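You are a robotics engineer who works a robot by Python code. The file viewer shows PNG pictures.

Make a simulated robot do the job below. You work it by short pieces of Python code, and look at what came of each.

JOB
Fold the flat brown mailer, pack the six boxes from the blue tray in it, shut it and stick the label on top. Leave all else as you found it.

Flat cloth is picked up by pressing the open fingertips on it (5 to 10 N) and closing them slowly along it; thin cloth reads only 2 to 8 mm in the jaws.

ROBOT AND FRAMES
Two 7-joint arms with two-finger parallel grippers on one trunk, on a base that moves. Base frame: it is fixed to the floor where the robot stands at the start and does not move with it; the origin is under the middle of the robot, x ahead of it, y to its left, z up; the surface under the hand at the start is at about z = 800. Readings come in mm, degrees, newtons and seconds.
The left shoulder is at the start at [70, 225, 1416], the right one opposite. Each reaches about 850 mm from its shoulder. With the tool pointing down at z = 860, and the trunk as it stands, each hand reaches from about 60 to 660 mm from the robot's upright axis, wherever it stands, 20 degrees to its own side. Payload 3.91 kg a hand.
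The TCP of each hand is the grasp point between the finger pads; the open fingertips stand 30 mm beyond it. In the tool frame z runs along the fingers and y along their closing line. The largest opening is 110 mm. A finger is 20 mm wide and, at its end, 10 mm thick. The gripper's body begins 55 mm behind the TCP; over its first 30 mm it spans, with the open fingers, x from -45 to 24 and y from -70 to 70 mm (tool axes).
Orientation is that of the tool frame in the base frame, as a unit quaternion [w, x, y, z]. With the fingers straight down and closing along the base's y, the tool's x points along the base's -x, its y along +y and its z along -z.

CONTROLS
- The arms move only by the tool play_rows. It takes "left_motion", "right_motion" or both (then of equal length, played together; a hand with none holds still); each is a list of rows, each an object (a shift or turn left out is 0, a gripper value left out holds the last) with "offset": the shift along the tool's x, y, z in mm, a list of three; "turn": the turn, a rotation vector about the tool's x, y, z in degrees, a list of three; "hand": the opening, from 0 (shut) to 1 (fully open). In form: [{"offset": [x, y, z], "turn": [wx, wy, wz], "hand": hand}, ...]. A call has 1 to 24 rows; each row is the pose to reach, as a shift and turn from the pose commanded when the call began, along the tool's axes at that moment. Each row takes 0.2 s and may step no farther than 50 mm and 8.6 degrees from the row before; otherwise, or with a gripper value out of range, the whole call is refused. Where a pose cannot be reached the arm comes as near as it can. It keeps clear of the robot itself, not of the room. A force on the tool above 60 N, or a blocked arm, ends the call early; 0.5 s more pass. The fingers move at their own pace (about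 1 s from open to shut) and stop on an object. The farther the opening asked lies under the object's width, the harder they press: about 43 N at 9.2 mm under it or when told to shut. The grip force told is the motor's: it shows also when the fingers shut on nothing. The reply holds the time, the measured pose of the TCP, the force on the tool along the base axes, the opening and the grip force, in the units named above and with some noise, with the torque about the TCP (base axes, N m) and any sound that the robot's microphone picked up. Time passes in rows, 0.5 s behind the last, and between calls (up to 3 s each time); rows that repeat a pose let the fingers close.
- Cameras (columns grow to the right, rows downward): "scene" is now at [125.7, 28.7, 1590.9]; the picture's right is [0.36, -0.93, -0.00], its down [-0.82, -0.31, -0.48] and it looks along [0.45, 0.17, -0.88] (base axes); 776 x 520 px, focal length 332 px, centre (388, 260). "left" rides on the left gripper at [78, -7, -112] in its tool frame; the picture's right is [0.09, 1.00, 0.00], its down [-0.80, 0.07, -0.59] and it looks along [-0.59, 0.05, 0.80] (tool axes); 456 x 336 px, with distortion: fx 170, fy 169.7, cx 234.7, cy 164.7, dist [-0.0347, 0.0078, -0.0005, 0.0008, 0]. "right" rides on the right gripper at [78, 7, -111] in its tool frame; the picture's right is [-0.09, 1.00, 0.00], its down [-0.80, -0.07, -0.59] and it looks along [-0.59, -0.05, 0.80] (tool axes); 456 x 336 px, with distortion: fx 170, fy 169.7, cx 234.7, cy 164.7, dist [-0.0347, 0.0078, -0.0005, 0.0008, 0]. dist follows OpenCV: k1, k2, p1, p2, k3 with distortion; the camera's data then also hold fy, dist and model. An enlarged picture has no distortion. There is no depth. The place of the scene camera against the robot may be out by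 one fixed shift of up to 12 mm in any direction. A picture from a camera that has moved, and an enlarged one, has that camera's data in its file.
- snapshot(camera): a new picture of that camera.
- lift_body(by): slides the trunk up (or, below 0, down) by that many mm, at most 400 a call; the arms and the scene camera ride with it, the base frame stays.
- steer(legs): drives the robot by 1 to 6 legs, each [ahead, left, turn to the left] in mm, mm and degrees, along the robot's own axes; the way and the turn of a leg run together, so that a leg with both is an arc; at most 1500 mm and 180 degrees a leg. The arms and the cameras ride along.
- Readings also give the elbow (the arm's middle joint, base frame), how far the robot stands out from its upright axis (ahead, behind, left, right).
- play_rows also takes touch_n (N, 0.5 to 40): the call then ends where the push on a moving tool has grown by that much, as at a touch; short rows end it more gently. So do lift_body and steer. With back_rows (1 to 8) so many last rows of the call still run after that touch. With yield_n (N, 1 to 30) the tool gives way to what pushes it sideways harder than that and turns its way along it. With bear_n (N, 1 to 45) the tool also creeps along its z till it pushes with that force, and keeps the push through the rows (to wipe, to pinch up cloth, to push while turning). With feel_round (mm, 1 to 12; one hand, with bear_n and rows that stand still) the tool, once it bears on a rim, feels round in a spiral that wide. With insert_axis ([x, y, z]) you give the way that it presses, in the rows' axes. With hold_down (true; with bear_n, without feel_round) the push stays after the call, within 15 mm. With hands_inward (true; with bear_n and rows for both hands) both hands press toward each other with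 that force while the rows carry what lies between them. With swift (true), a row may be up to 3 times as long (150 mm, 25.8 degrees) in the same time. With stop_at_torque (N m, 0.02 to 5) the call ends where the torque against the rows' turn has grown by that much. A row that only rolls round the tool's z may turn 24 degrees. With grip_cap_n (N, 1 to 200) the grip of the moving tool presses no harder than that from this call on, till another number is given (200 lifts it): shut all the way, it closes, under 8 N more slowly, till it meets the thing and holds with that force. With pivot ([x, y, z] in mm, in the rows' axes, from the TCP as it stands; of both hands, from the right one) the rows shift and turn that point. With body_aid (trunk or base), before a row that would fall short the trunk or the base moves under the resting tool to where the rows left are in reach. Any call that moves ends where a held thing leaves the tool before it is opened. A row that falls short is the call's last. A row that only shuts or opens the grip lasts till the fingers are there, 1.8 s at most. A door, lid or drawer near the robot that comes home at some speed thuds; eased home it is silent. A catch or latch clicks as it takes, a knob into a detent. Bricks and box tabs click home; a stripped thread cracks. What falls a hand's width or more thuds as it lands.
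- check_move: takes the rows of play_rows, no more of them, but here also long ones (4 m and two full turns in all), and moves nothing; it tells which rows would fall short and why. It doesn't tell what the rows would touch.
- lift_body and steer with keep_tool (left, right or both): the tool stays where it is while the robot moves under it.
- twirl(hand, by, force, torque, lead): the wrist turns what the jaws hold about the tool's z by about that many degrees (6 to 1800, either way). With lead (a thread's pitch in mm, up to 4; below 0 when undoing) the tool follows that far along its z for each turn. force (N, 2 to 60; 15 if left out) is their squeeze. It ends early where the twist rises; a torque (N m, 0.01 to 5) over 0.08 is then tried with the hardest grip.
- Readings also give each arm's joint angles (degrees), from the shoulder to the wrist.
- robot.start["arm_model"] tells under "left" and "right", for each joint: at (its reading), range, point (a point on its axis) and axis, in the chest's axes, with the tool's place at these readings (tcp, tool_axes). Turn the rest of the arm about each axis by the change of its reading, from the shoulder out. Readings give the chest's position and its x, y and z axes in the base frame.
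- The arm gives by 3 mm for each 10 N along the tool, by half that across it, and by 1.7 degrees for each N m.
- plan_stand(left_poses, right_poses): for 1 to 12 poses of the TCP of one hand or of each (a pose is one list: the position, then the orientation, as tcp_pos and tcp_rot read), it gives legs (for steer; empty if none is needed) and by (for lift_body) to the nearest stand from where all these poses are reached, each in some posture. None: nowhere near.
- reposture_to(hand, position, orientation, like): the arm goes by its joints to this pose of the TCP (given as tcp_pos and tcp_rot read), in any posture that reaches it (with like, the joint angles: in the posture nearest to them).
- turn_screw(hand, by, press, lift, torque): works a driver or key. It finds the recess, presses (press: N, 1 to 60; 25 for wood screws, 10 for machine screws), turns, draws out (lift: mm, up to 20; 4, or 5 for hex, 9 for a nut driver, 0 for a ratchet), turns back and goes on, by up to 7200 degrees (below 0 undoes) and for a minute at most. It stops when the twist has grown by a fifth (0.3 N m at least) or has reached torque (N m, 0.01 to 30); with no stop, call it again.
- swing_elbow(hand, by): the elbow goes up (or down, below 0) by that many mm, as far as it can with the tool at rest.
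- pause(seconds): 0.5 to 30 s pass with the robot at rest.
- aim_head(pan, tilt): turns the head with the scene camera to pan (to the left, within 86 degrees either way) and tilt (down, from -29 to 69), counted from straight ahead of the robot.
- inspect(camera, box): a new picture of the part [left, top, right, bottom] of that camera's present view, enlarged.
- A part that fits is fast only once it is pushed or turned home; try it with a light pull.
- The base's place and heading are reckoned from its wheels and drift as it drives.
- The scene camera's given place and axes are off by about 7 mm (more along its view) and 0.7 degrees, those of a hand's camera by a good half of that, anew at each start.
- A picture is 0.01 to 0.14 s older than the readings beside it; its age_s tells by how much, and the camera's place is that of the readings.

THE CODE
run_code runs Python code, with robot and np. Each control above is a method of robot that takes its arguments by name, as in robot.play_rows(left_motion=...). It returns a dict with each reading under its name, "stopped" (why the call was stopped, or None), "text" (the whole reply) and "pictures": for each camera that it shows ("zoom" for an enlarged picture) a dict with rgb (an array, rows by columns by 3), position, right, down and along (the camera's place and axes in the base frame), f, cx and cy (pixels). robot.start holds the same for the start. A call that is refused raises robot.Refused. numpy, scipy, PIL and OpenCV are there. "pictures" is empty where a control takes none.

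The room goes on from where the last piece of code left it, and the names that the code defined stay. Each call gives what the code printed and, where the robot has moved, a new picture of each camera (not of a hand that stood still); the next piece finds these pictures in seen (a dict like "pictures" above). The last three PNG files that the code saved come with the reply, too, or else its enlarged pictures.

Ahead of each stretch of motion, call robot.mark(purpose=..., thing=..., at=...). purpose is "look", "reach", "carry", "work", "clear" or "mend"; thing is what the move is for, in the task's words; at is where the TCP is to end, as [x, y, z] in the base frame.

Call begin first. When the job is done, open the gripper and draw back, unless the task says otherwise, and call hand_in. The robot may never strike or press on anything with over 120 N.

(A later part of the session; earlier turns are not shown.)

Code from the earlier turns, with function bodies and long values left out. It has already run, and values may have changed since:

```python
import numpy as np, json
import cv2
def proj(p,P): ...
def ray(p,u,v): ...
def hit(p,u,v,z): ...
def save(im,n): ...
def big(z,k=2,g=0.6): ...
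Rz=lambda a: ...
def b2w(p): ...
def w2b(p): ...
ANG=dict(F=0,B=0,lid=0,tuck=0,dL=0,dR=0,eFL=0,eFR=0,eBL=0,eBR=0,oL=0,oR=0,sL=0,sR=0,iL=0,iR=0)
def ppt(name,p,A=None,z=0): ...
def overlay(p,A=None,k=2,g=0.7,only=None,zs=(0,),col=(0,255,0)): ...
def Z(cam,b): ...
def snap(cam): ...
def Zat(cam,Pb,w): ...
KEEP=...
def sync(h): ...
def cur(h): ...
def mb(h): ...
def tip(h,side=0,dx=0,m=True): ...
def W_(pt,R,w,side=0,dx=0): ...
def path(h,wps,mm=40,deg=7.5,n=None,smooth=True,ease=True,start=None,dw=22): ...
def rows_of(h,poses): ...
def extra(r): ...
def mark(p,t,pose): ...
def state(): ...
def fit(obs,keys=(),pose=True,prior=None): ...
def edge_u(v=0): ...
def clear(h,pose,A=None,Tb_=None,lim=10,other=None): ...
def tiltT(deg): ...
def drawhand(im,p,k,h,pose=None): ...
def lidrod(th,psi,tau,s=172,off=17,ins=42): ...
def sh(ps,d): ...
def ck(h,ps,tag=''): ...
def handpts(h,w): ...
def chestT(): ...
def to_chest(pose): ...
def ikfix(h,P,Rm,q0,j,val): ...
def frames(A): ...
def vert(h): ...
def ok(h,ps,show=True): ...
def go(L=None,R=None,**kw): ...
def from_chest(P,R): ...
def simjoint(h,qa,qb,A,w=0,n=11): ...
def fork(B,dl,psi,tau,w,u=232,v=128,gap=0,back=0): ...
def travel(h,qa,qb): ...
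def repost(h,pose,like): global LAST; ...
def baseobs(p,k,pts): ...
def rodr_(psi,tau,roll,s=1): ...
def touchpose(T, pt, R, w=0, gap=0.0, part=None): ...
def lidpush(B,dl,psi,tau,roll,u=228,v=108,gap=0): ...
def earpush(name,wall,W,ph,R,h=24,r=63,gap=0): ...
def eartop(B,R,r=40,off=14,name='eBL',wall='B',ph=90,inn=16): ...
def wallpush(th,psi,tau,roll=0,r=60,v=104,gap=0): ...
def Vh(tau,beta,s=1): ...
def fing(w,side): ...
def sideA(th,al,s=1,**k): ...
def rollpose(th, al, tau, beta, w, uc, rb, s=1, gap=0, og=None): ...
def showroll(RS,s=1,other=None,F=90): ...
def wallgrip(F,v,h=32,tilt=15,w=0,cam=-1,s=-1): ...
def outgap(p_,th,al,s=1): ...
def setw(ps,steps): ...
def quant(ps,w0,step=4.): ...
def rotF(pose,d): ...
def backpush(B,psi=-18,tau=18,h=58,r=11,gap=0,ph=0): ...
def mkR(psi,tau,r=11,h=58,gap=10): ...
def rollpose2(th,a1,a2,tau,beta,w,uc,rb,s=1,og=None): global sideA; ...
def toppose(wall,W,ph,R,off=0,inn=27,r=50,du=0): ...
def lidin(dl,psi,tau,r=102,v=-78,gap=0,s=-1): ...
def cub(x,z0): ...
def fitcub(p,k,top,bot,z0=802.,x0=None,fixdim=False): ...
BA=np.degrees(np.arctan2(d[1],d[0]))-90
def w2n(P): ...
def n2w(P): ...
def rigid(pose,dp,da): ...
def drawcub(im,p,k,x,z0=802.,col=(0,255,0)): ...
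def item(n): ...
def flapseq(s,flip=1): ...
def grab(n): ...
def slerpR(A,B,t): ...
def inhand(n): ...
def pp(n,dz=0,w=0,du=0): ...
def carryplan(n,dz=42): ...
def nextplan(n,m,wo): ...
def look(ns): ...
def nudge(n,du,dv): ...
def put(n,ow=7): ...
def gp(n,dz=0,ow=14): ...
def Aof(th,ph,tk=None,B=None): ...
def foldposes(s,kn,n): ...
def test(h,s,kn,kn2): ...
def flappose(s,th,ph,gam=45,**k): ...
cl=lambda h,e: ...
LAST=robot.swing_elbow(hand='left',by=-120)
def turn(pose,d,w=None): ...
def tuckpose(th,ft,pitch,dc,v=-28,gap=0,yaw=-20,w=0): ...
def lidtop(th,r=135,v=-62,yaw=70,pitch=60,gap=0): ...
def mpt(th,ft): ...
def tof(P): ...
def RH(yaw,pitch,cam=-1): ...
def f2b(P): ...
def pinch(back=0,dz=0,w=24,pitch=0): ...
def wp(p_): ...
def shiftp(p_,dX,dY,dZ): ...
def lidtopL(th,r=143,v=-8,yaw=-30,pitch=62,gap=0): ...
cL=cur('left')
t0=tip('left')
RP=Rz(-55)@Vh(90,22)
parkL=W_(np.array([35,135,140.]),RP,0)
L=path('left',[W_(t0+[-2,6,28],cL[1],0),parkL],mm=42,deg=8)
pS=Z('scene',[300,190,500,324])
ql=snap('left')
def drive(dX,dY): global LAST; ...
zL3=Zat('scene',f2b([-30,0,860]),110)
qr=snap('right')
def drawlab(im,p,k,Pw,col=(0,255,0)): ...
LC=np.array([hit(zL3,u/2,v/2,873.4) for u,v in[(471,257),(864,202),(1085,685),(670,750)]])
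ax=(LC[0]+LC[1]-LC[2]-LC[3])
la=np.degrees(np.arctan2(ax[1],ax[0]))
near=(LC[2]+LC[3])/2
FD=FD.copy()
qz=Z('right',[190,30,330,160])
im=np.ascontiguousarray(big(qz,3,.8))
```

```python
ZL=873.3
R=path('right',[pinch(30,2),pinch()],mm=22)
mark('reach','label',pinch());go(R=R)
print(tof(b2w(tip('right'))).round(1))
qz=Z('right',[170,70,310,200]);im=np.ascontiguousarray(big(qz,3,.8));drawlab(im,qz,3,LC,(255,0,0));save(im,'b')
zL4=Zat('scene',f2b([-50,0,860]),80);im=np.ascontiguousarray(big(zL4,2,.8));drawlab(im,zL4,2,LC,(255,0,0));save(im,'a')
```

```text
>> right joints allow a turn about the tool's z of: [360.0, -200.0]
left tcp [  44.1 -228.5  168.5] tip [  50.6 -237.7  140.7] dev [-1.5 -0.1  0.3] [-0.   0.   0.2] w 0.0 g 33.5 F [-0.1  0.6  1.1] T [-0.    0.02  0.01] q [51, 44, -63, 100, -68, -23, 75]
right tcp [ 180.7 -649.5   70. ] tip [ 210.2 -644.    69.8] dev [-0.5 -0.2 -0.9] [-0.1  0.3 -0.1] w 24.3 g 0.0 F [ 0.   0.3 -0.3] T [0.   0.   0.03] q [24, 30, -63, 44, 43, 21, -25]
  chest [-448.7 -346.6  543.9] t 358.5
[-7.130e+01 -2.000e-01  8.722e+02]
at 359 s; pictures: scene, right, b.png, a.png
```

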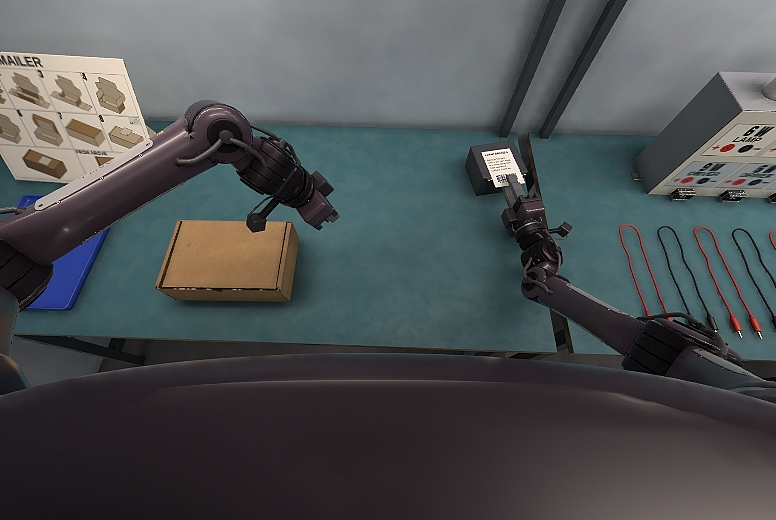

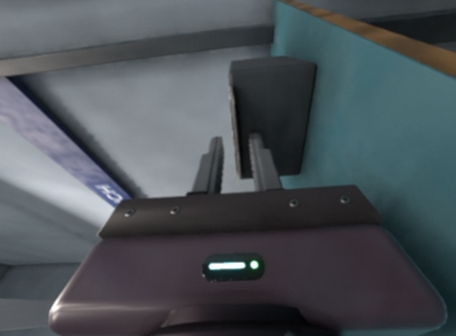

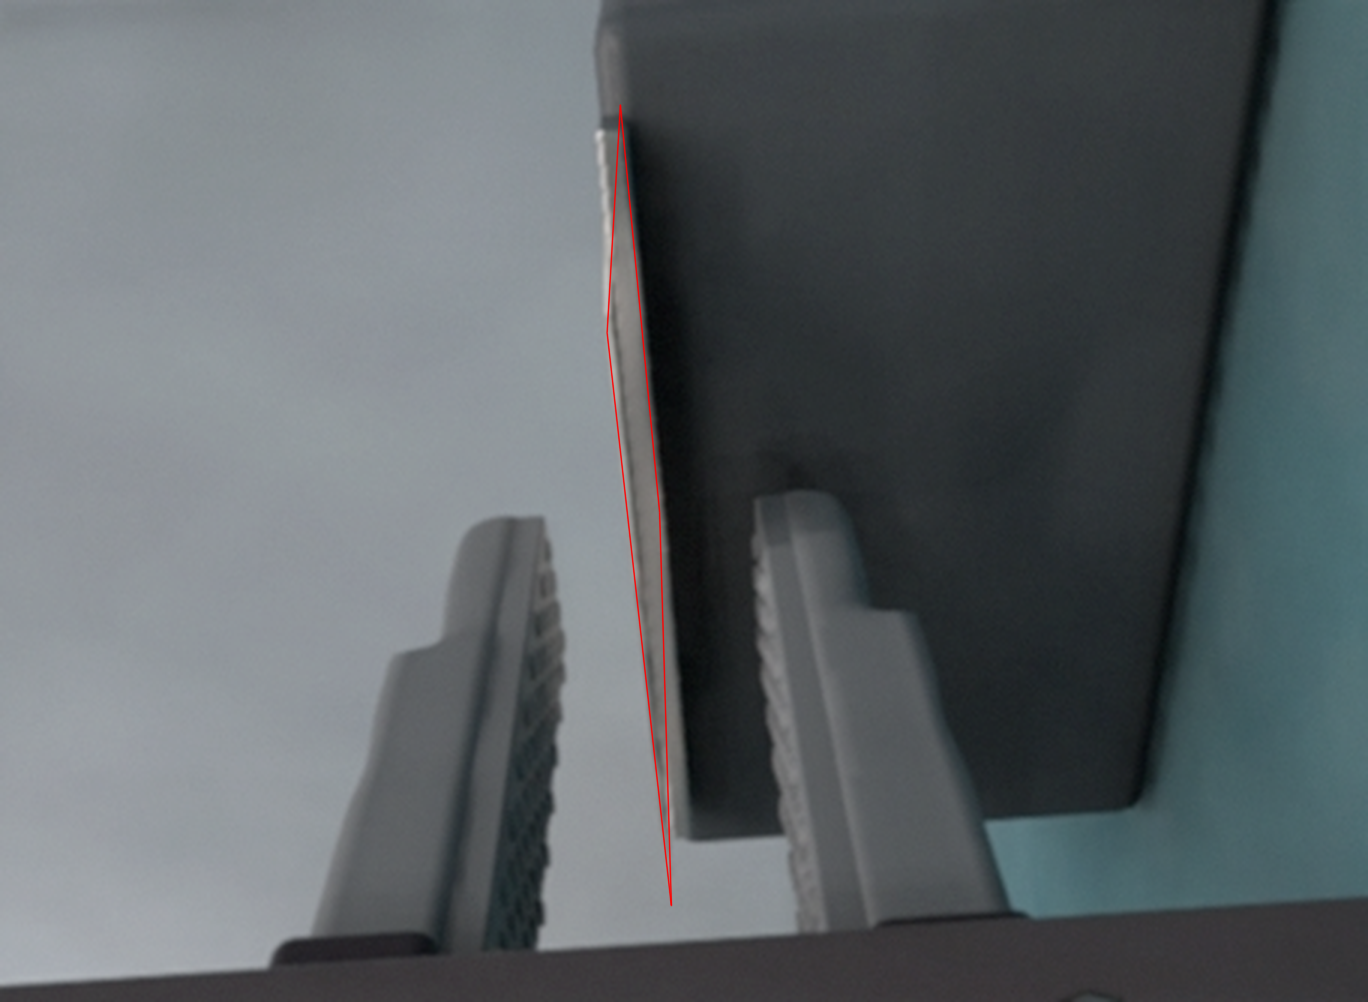

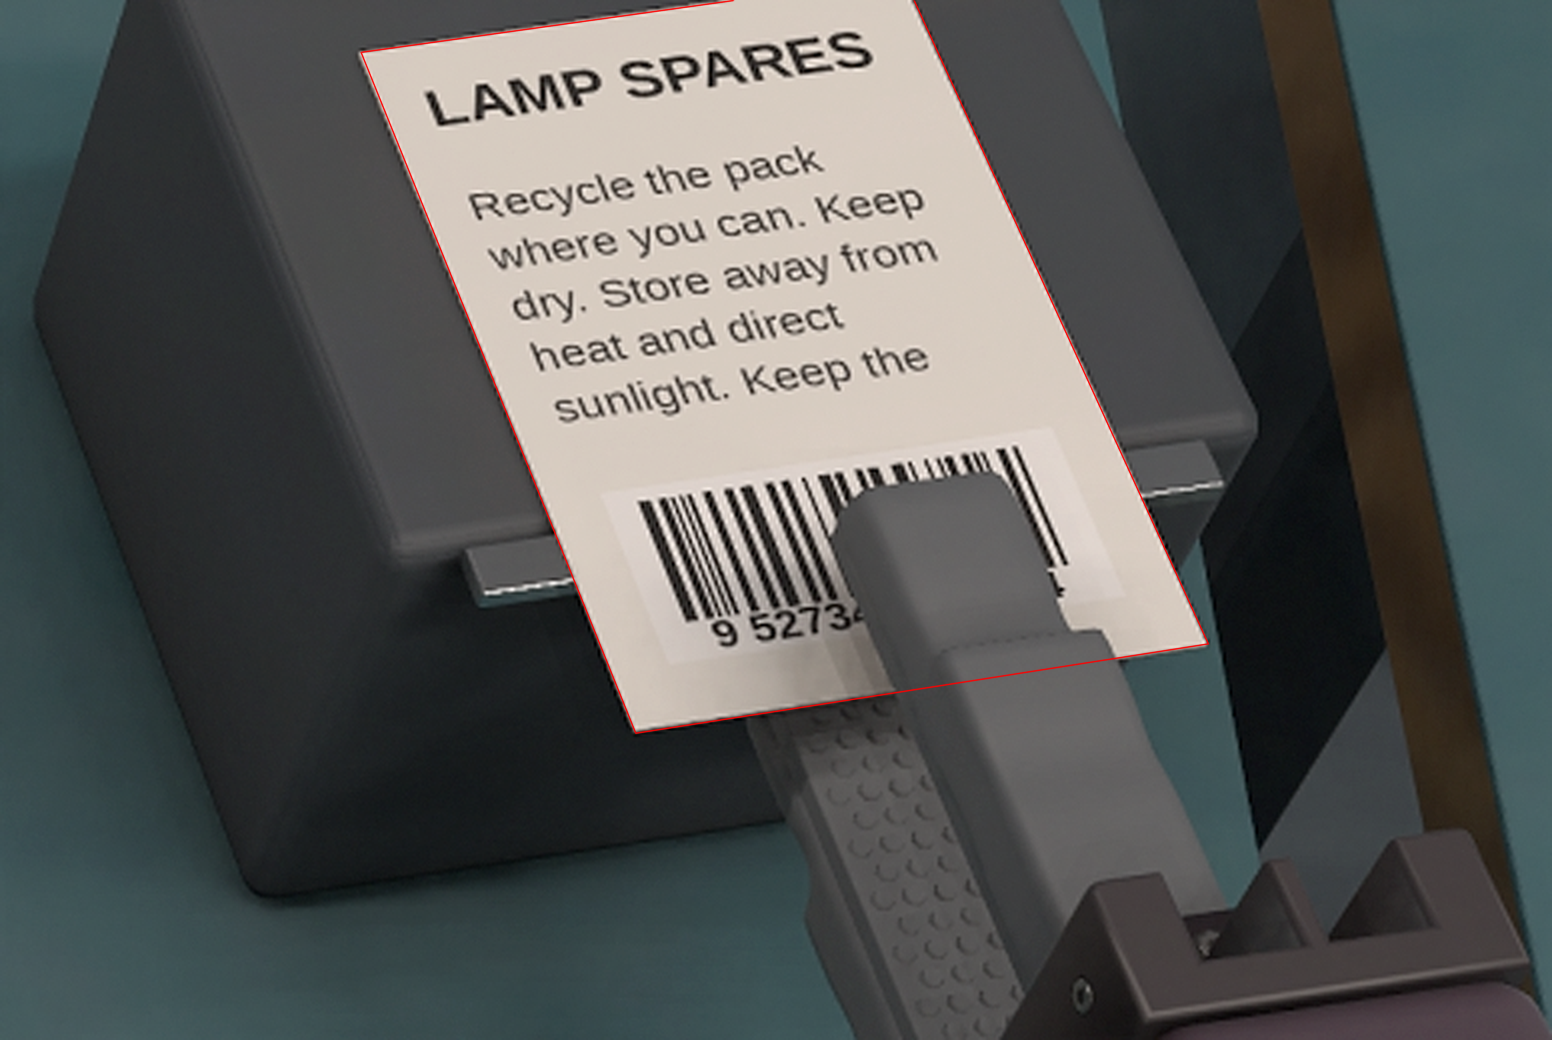

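```python
cR=cur('right');e=(cR[0]+[0,0,1.0],cR[1],0)
go(R=[e]*4,auto=False,grip_cap_n=25)
if LAST['right_grip_force']<10:go(R=[e]*2,auto=False)
Pm,Rm_=mb('right');LT=(w2b(LC)-Pm)@Rm_;print(LT.round(1))
d=cR[1][:,2]
R=[(e[0]-d*a+[0,0,b],e[1],0) for a,b in[(1,2),(3,6),(7,12),(12,20)]]
mark('carry','label',R[-1]);go(R=R,auto=False,touch_n=10)
zL4=Zat('scene',f2b([-50,0,870]),110);save(big(zL4,1.5,.8),'a');qz=Z('right',[170,40,330,200]);save(big(qz,2,.8),'b')
```

```text
>> right joints allow a turn about the tool's z of: [360.0, -200.0]
left tcp [  43.9 -228.4  168.5] tip [  50.4 -237.6  140.7] dev [-0.1  0.2  0. ] [-0.1  0.  -0.3] w 0.0 g 33.1 F [-0.2  0.5  0.7] T [ 0.02 -0.   -0.01] q [51, 44, -63, 100, -68, -23, 75]
right tcp [ 181.5 -649.8   73. ] tip [ 211.  -644.3   73.1] dev [ 0.8 -0.2  2. ] [ 0.  -0.6 -0.1] w 0.7 g 3.2 F [-0.5 -1.1  1.7] T [ 0.02 -0.08 -0.02] q [24, 29, -62, 43, 43, 21, -24]
  chest [-449.1 -346.3  543.9] t 364.3
  >> right joints allow a turn about the tool's z of: [360.0, -200.0]
left tcp [  44.  -228.3  168.5] tip [  50.5 -237.6  140.7] dev [-0.   0.2  0. ] [-0.1  0.  -0.3] w 0.0 g 33.2 F [ 0.7  0.6 -0.4] T [-0.01 -0.08 -0.03] q [51, 44, -63, 100, -68, -23, 75]
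right tcp [ 181.5 -649.8   73. ] tip [ 211.  -644.4   73.1] dev [ 0.8 -0.3  2. ] [ 0.  -0.6 -0.1] w 0.7 g 3.5 F [ 0.1 -0.4  3.4] T [-0.   -0.11 -0.05] q [24, 29, -62, 43, 43, 21, -24]
  chest [-449.1 -346.3  543.9] t 364.8
[[-39.2   2.4 128.3]
 [ 37.1   2.6 128.8]
 [ 37.6   2.1  14.4]
 [-38.9   2.   13.3]]
  >> right joints allow a turn about the tool's z of: [360.0, -190.0]
left tcp [  43.9 -228.8  168.7] tip [  50.3 -238.   140.9] dev [-0.2 -0.3  0.2] [-0.1  0.  -0.3] w 0.0 g 32.7 F [-0.1 -0.1 -0.3] T [ 0.01 -0.02 -0.01] q [51, 44, -63, 100, -68, -23, 75]
right tcp [ 168.6 -650.5   91.6] tip [ 198.1 -644.9   91.6] dev [-0.4  1.3  0.5] [ 0.2 -0.2  0.1] w 0.6 g 2.7 F [-0.3  0.1  0.1] T [-0.    0.02 -0.02] q [22, 36, -64, 55, 44, 16, -26]
  chest [-449.1 -346.8  543.9] t 366.3
at 366 s; pictures: scene, right, a.png, b.png
```

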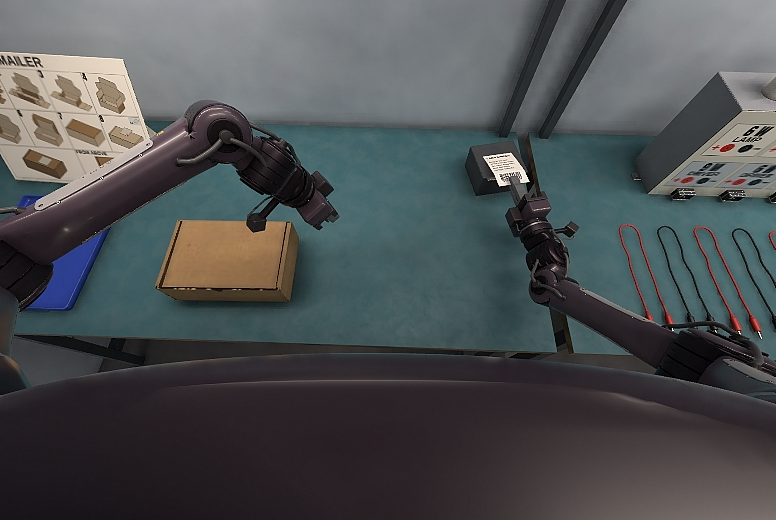

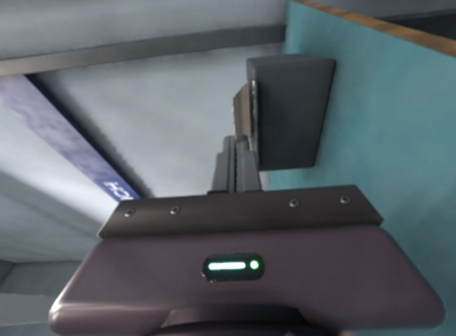

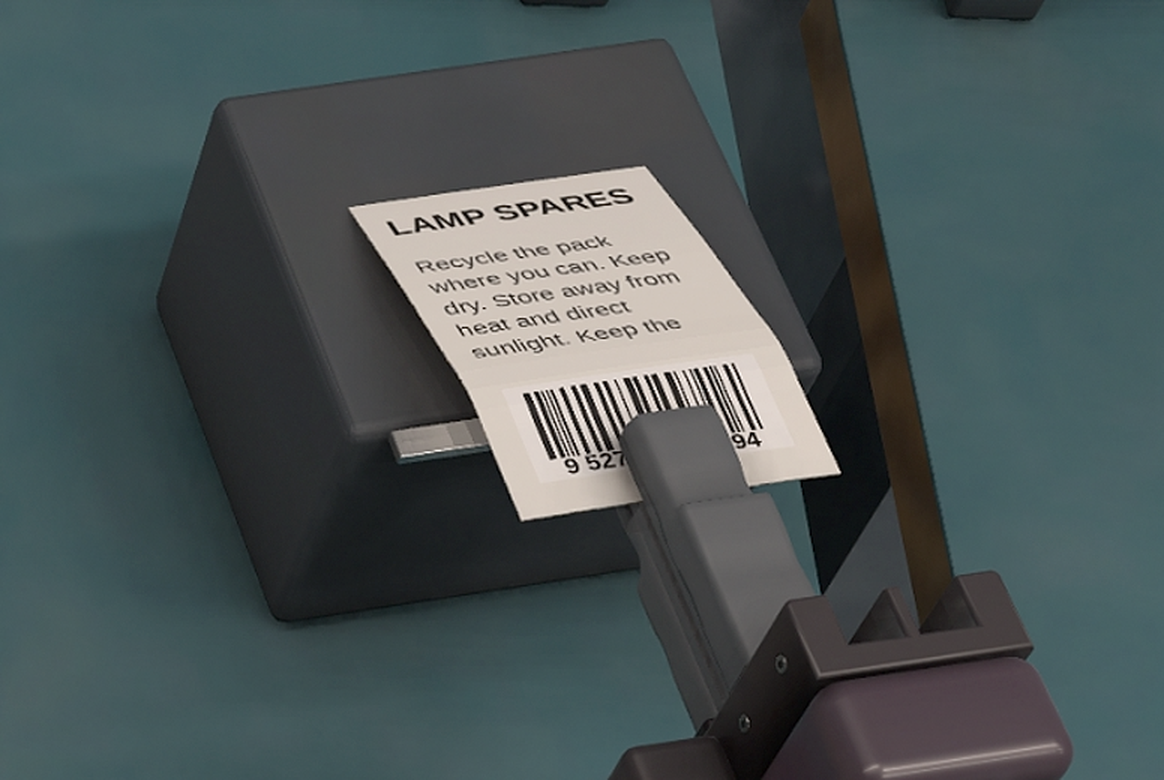

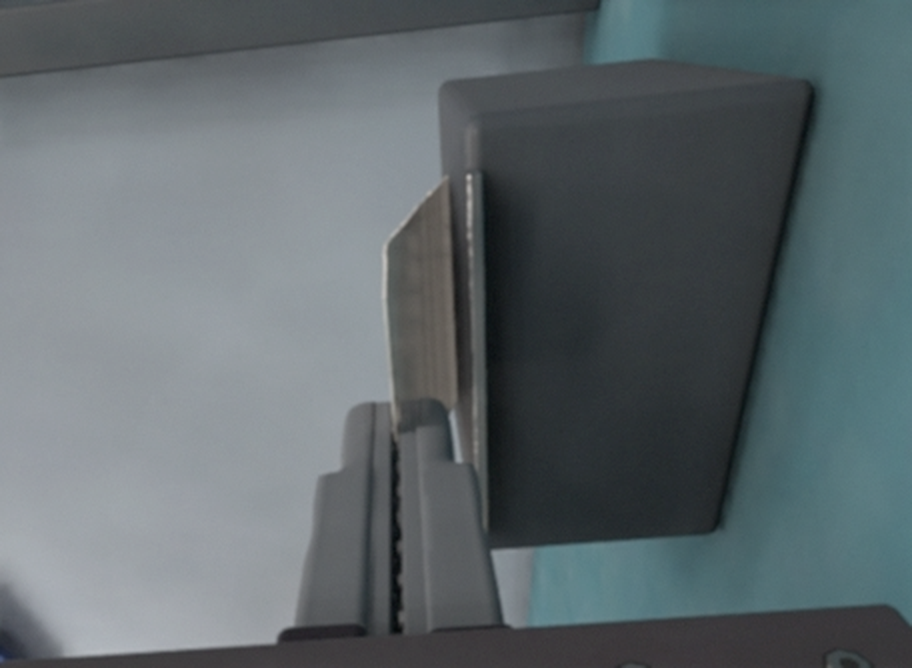

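```python
for dX,dY in[(-30,410),(-30,460),(-60,410),(-60,460),(-60,380)]:
    seq=[(cur('right')[0]+[-25,5,50],cur('right')[1],0)]+[shiftp(W_(np.array(t),RH(0,p_),0),dX,dY,0) for t,p_ in[((-45,0,150.),5),((-40,0,95.),10),((-80,0,95.),10)]]
    print(dX,dY,robot.check_move(right_motion=rows_of('right',seq))['text'][:160])
    print('     L',robot.check_move(left_motion=rows_of('left',[shiftp(W_(np.array(t),RP,0),dX,dY,0) for t in[(48,0,120.),(48,0,80.),(-45,0,80.)]]))['text'][:160])
```

```text
-30 410 every row is in reach
     L every row is in reach
-30 460 every row is in reach
     L every row is in reach
-60 410 every row is in reach
     L every row is in reach
-60 460 every row is in reach
     L every row is in reach
-60 380 every row is in reach
     L every row is in reach
at 366 s; pictures: scene
```

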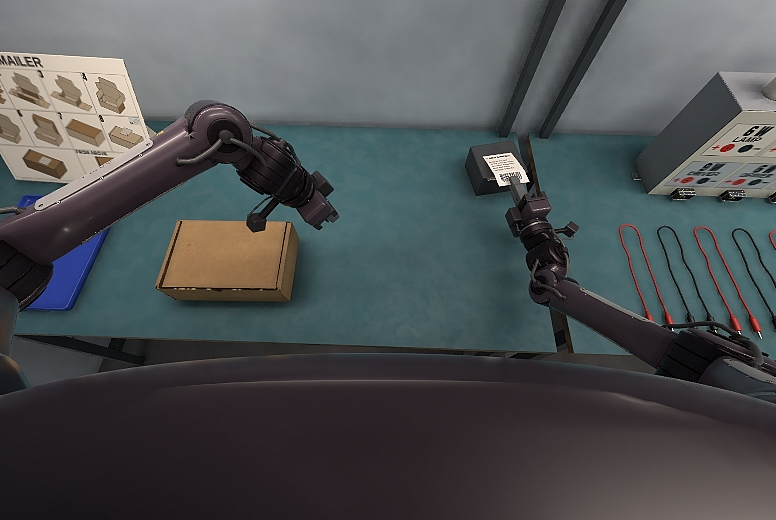

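```python
DRV=(-40,420,0)
carry=shiftp(W_(np.array([-45,0,170.]),RH(0,0),0),*DRV);cR=cur('right')
R=path('right',[(cR[0]+[-16,0,34],cR[1],0),(cR[0]+[-70,35,72],slerpR(cR[1],carry[1],.3),0),carry],mm=38)
mark('carry','label',W_(np.array([-42,0,92.]),RH(0,8),0));go(R=R)
qz=Z('right',[170,20,350,200]);save(big(qz,2.5,.8),'b');zL4=Zat('scene',tip('right')+[30,0,-15],110);save(big(zL4,1.5,.8),'a');save(big(snap('left'),3,.8),'c')
```

```text
>> right joints allow a turn about the tool's z of: [270.0, -100.0]
left tcp [  45.2 -226.2  168. ] tip [  51.8 -235.3  140.2] dev [ 1.1  2.4 -0.5] [0. 0. 0.] w 0.0 g 32.8 F [ 0.7 -0.1  0.1] T [ 0.03 -0.   -0.01] q [51, 44, -63, 99, -68, -23, 74]
right tcp [ -50.1 -419.1  171.4] tip [ -20.1 -418.9  171.6] dev [0.1 2.1 1.4] [-0.2 -0.4  0.3] w 0.6 g 2.9 F [-0.5 -0.3 -1.1] T [ 0.01 -0.01  0.02] q [-7, 24, -68, 100, 70, 4, -76]
  chest [-448.8 -345.2  543.5] t 368.9
at 369 s; pictures: scene, right, b.png, a.png, c.png
```

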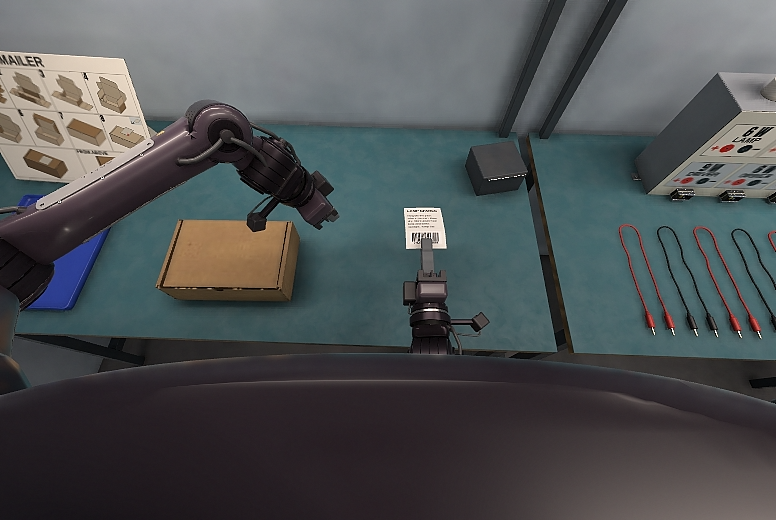

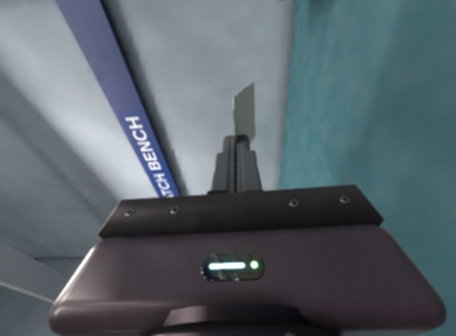

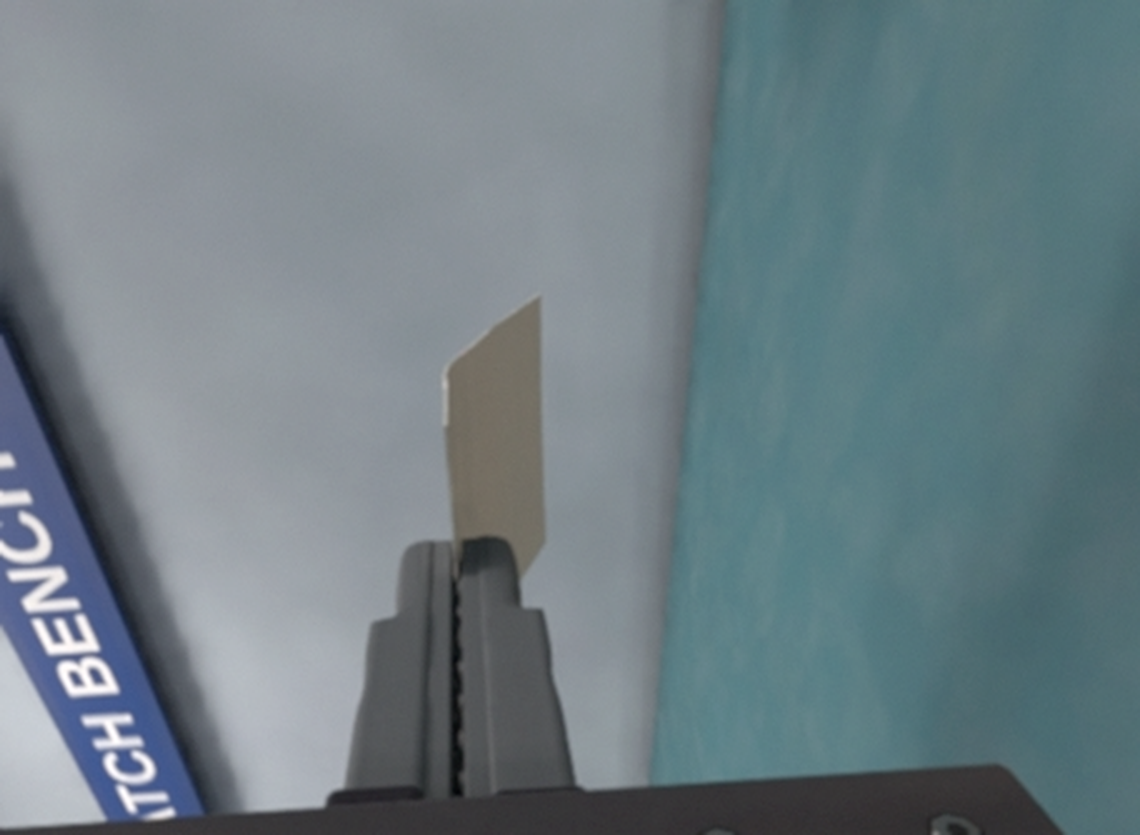

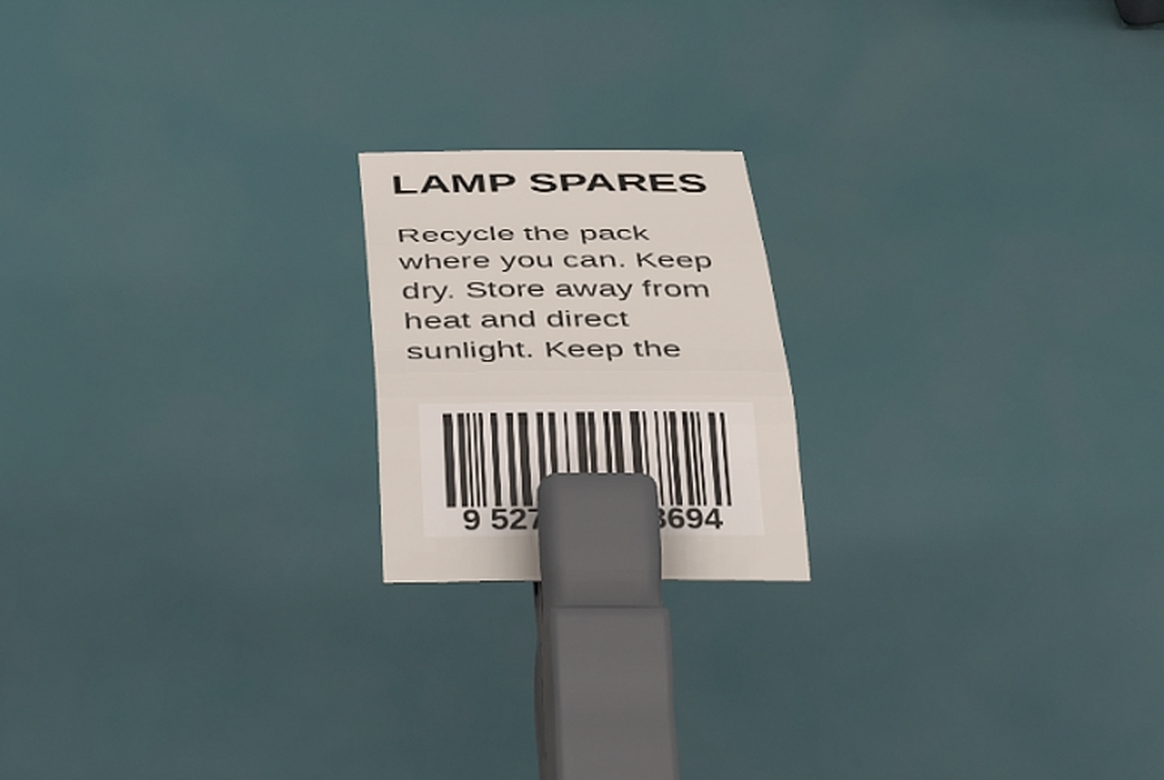

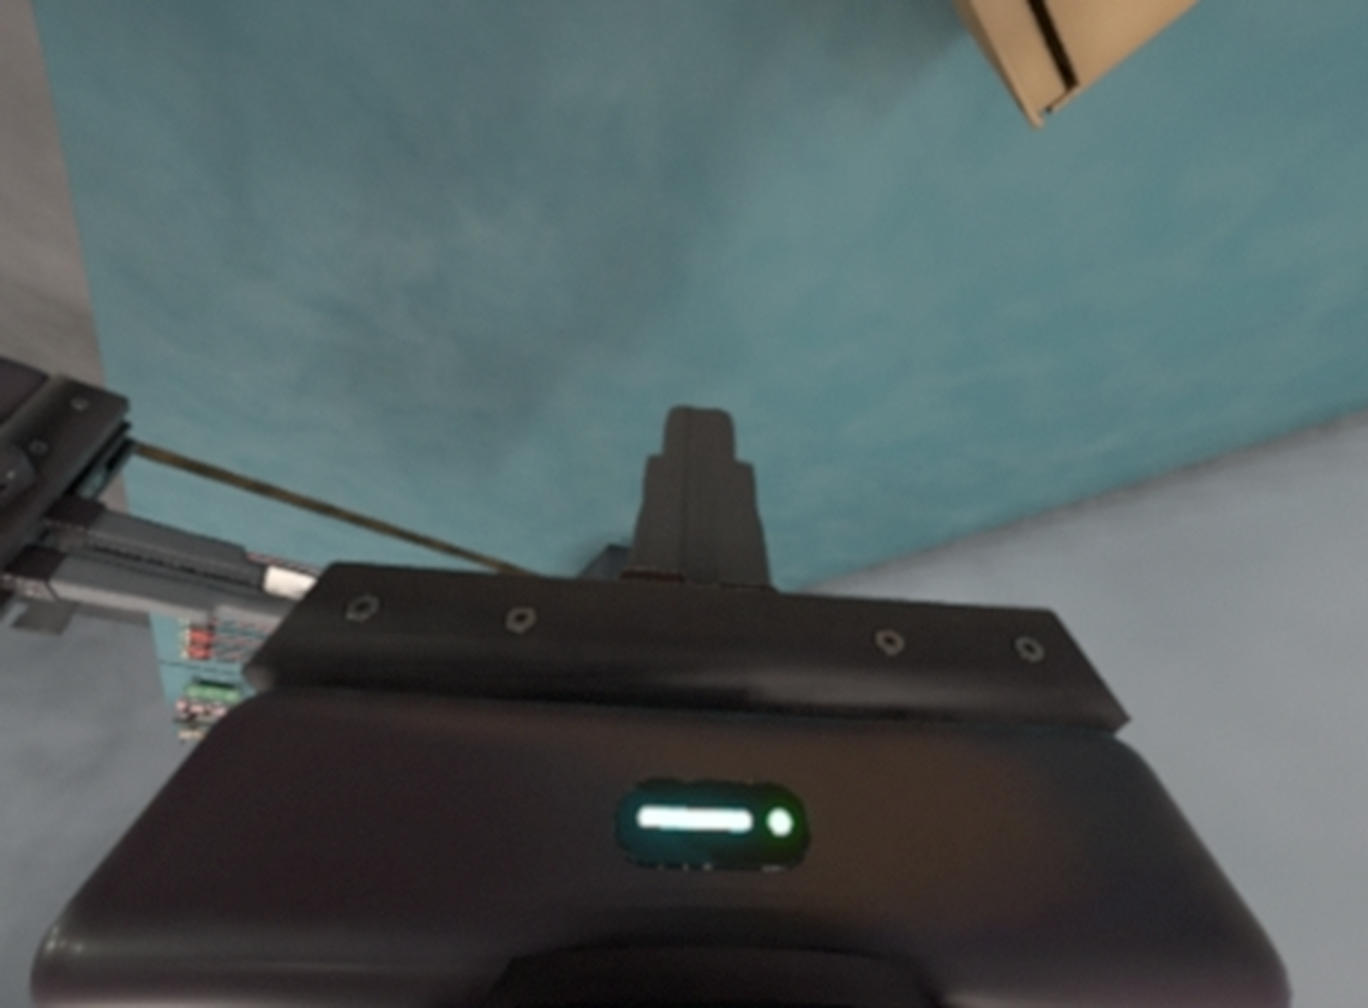

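```python
far=[]
def tri(obs):
    A_=np.zeros((3,3));b=np.zeros(3)
    for p_,u,v in obs:
        o,d=ray(p_,u,v);d=d/np.linalg.norm(d);M=np.eye(3)-np.outer(d,d);A_+=M;b+=M@o
    return np.linalg.solve(A_,b)
Pm,Rm_=mb('right');t0=tip('right')
for obs in([(zL4,743/1.5,151/1.5),(qz,541/2.5,295/2.5)],[(zL4,358/1.5,153/1.5),(qz,545/2.5,542/2.5)],[(zL4,788/1.5,372/1.5),(qz,446/2.5,372/2.5)]):print((w2b(tri(obs))-t0).round(1))
for uv in[(384,582),(810,580)]:print((w2b(hit(zL4,uv[0]/1.5,uv[1]/1.5,b2w(t0)[2]))-t0).round(1))
drive(*DRV[:2]);state()
ANG.update(Aof(-1.8,90,90))
pS=Z('scene',[330,180,540,321]);save(overlay(pS,k=2,only=('lid','B','F')),'a');save(big(pS,2,.7),'b')
```

```text
[ 94.6 -36.4 -27.6]
[ 93.6  39.8 -27.3]
[ 27.8 -36.2  -2. ]
[-17.9  39.4   0. ]
[-16.7 -36.3   0. ]
None [-304.  279.    0.] 1.6272880896595918
left tcp [ 26.1 182.2 167.9] tip [ 32.6 173.  140.1] dev [0. 0. 0.] [0. 0. 0.] w 0.0 g 33.6 F [-0.2  0.9 -0.7] T [0.01 0.01 0.01] q [51, 44, -63, 99, -68, -23, 74]
right tcp [-70.7 -10.9 171.6] tip [-40.7 -11.  171.8] dev [0. 0. 0.] [0. 0. 0.] w 0.6 g 2.5 F [-0.2  0.8 -0.6] T [-0.01 -0.01 -0.02] q [-7, 24, -68, 101, 70, 4, -76]
  chest [-469.5   66.2  541.7] t 372.1
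at 372 s; pictures: scene, right, left, a.png, b.png
```

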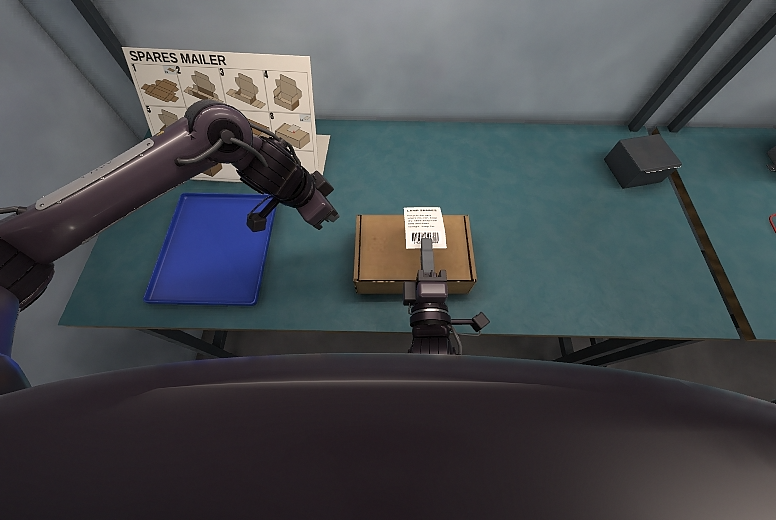

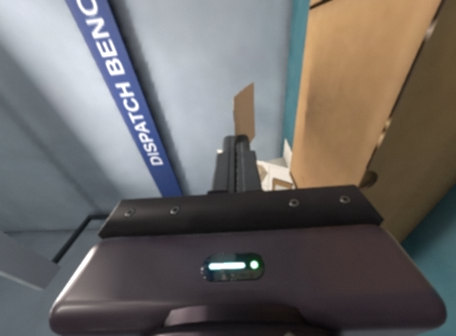

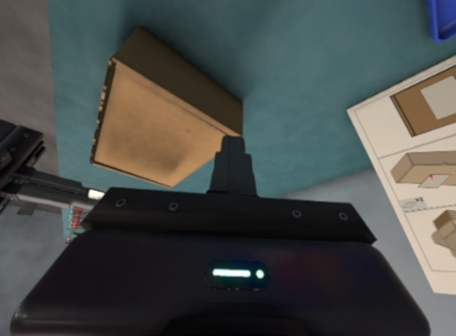

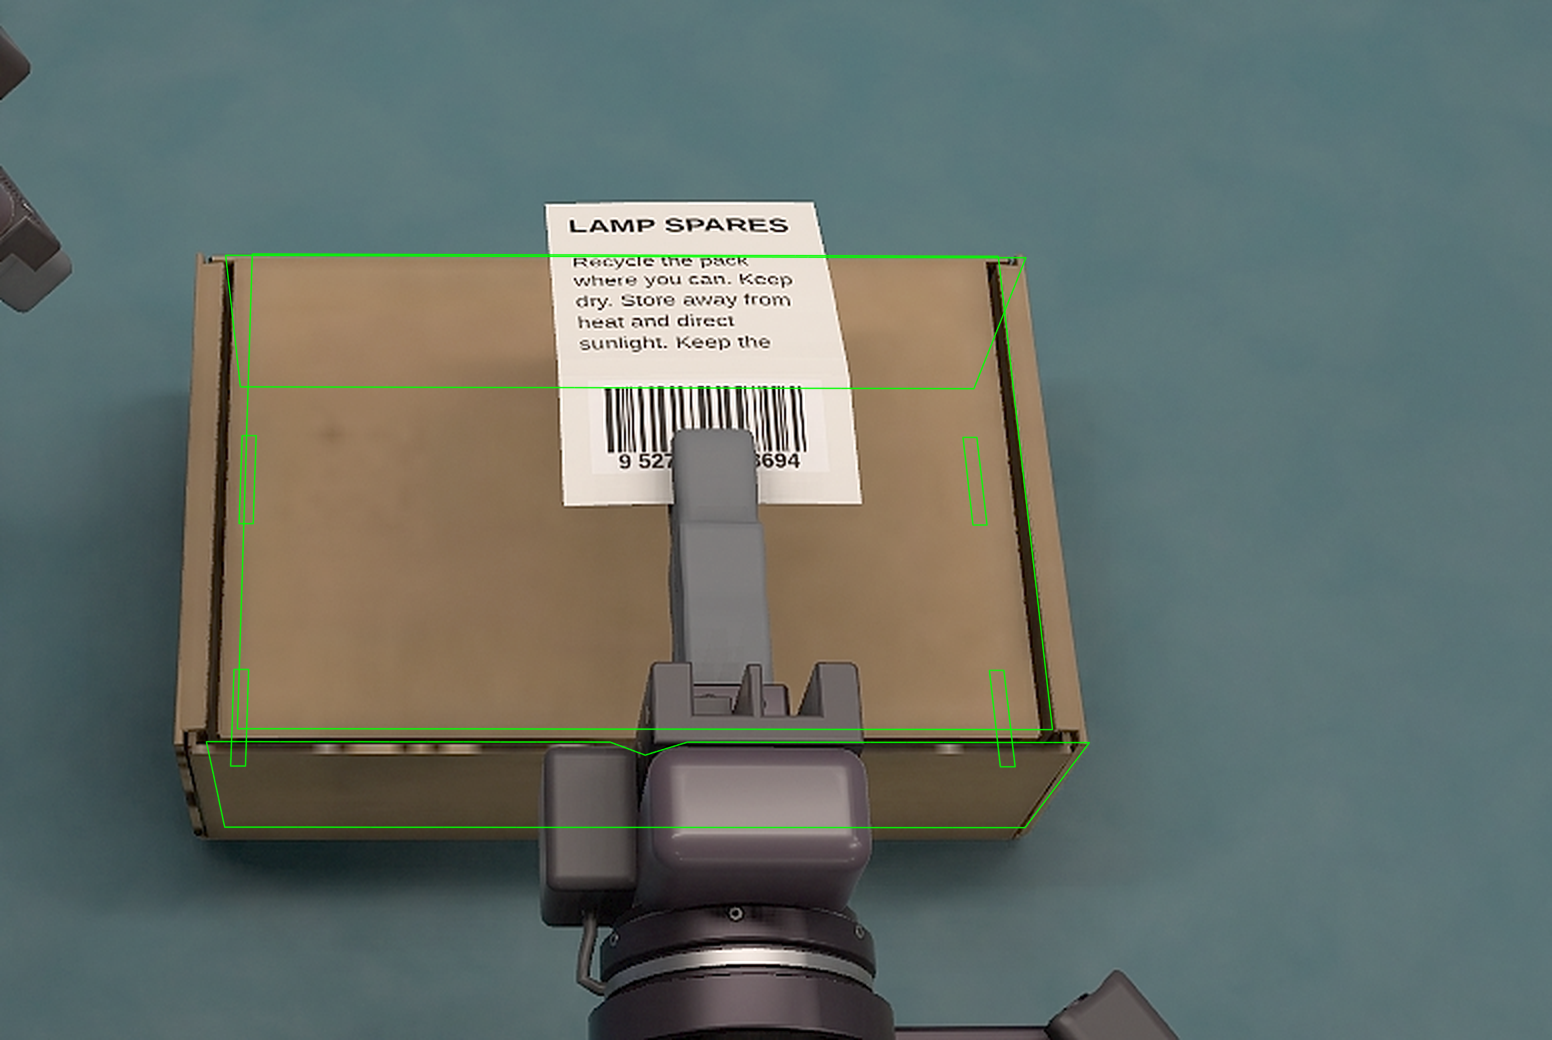

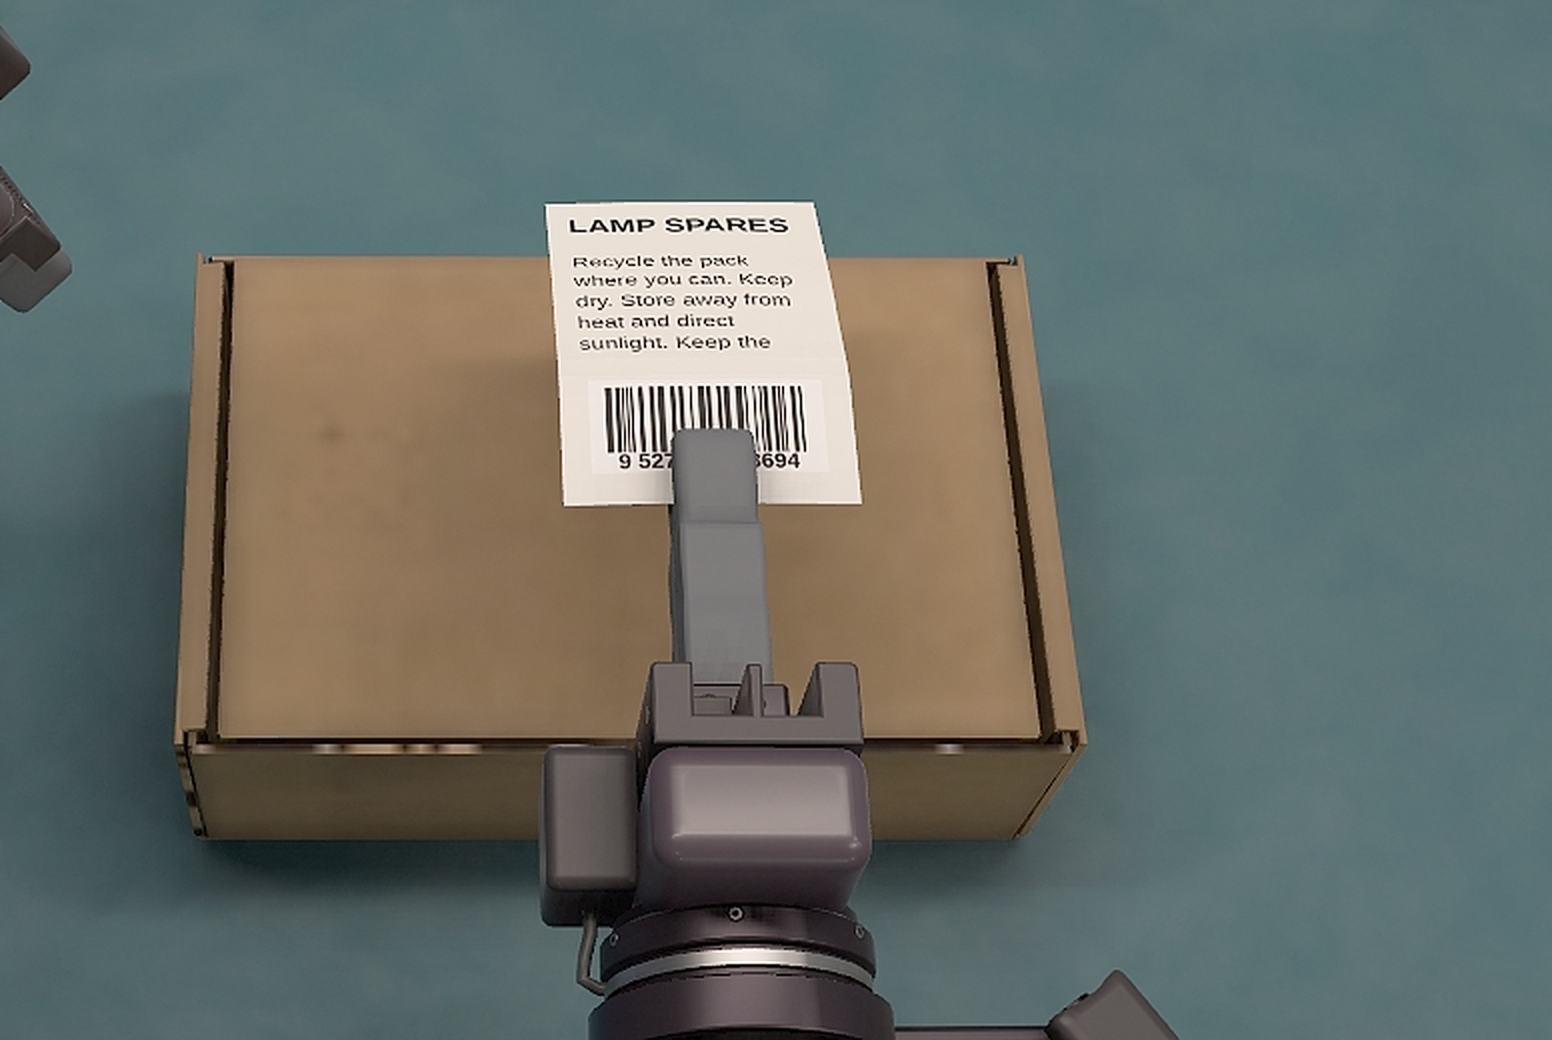

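```python
fit(baseobs(pS,2,[((235,260),'lid',(160,117.5,-3)),((987,262),'lid',(160,-117.5,-3)),((1038,737),'lid',(319.5,-117.5,-3)),((219,738),'lid',(319.5,117.5,-3)),((204,839),'base',(-83,128.5,-3)),((1020,838),'base',(-83,-128.5,-3)),((189,749),'F',(-160,125.7,-1.5)),((1073,748),'F',(-160,-125.7,-1.5))]),keys=('B','F'))
ANG['lid']=180+1.8-ANG['B']
lc=ppt('lid',[(160,0,-3),(319.5,0,-3)]);print(lc.round(1));UC=lc[:,0].mean()
def zl(u):return np.interp(u,lc[::-1,0],lc[::-1,2])
state()
PI=5;yaw=-0.3;Rp=RH(yaw,PI)
fo=Rp@RH(0,0).T@np.array([94,1.7,-27.5]);print(fo)
uf=UC+57.3
t1=np.array([uf-fo[0],-1.6,zl(uf)-fo[2]+7])
R=path('right',[W_(t1,Rp,0)],mm=16)
RP2=Rz(-50)@Vh(90,6);hov=W_(np.array([uf-13,62,132.]),RP2,0)
L=path('left',[hov],n=len(R))
mark('carry','label',W_(np.array([UC-39,-1.6,95.]),Rp,0));go(L,R)
pS=Z('scene',[330,180,540,321]);im=np.ascontiguousarray(big(pS,2,.7))
TG=np.array([[UC+57.3,38,0],[UC+57.3,-38,0],[UC-57.3,-38,0],[UC-57.3,38,0]]);TG[:,2]=zl(TG[:,0]);drawlab(im,pS,2,b2w(TG));save(im,'a')
qz=Z('right',[170,20,350,200]);im=np.ascontiguousarray(big(qz,2.5,.8));drawlab(im,qz,2.5,b2w(TG));save(im,'b')
ql=snap('left');im=np.ascontiguousarray(big(ql,3,.8));drawlab(im,ql,3,b2w(TG));save(im,'c')
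```

```text
shift [-0.7  4.7  0.1] {'B': np.float64(90.7), 'F': np.float64(87.6)} res [0.3, -1.0, -0.3, -1.2, -0.4, 0.6, 0.7, 0.5, -0.9, 0.5, -0.1, 0.5, 0.3, -0.1, 0.3, 0.0]
[[ 80.5   0.   78.5]
 [-79.    0.   73.5]]
left tcp [ 27.1 177.5 167.9] tip [ 33.6 168.2 140.1] dev [0. 0. 0.] [0. 0. 0.] w 0.0 g 33.6 F [-0.2  0.9 -0.7] T [0.01 0.01 0.01] q [51, 44, -63, 99, -68, -23, 74]
right tcp [-70.  -15.4 171.6] tip [-40.  -15.6 171.8] dev [0. 0. 0.] [0. 0. 0.] w 0.6 g 2.5 F [-0.2  0.8 -0.6] T [-0.01 -0.01 -0.02] q [-7, 24, -68, 101, 70, 4, -76]
  chest [-468.8   62.3  541.7] t 372.1
[ 91.25316906   1.22221846 -35.58799402]
  >> left joints allow a turn about the tool's z of: [300.0, -80.0] | right joints allow a turn about the tool's z of: [250.0, -100.0]
left tcp [ 40.3  60.4 161. ] tip [ 42.3  57.8 131.2] dev [-2.7 -4.  -0.8] [-0.2 -0.  -0.3] w 0.0 g 33.4 F [-0.1  0.1  0.2] T [-0.02 -0.01 -0.01] q [73, 14, -87, 74, -78, -17, 98]
right tcp [-63.3  -3.1 123.8] tip [-33.4  -3.3 121.3] dev [-0.2 -1.6  0.8] [ 0.  -0.2 -0.1] w 0.6 g 3.3 F [-0.4 -0.4 -0.9] T [-0.02  0.01 -0.02] q [-7, 19, -67, 92, 68, 1, -73]
  chest [-468.6   60.8  545.6] t 373.6
at 374 s; pictures: scene, right, left, a.png, b.png, c.png
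```

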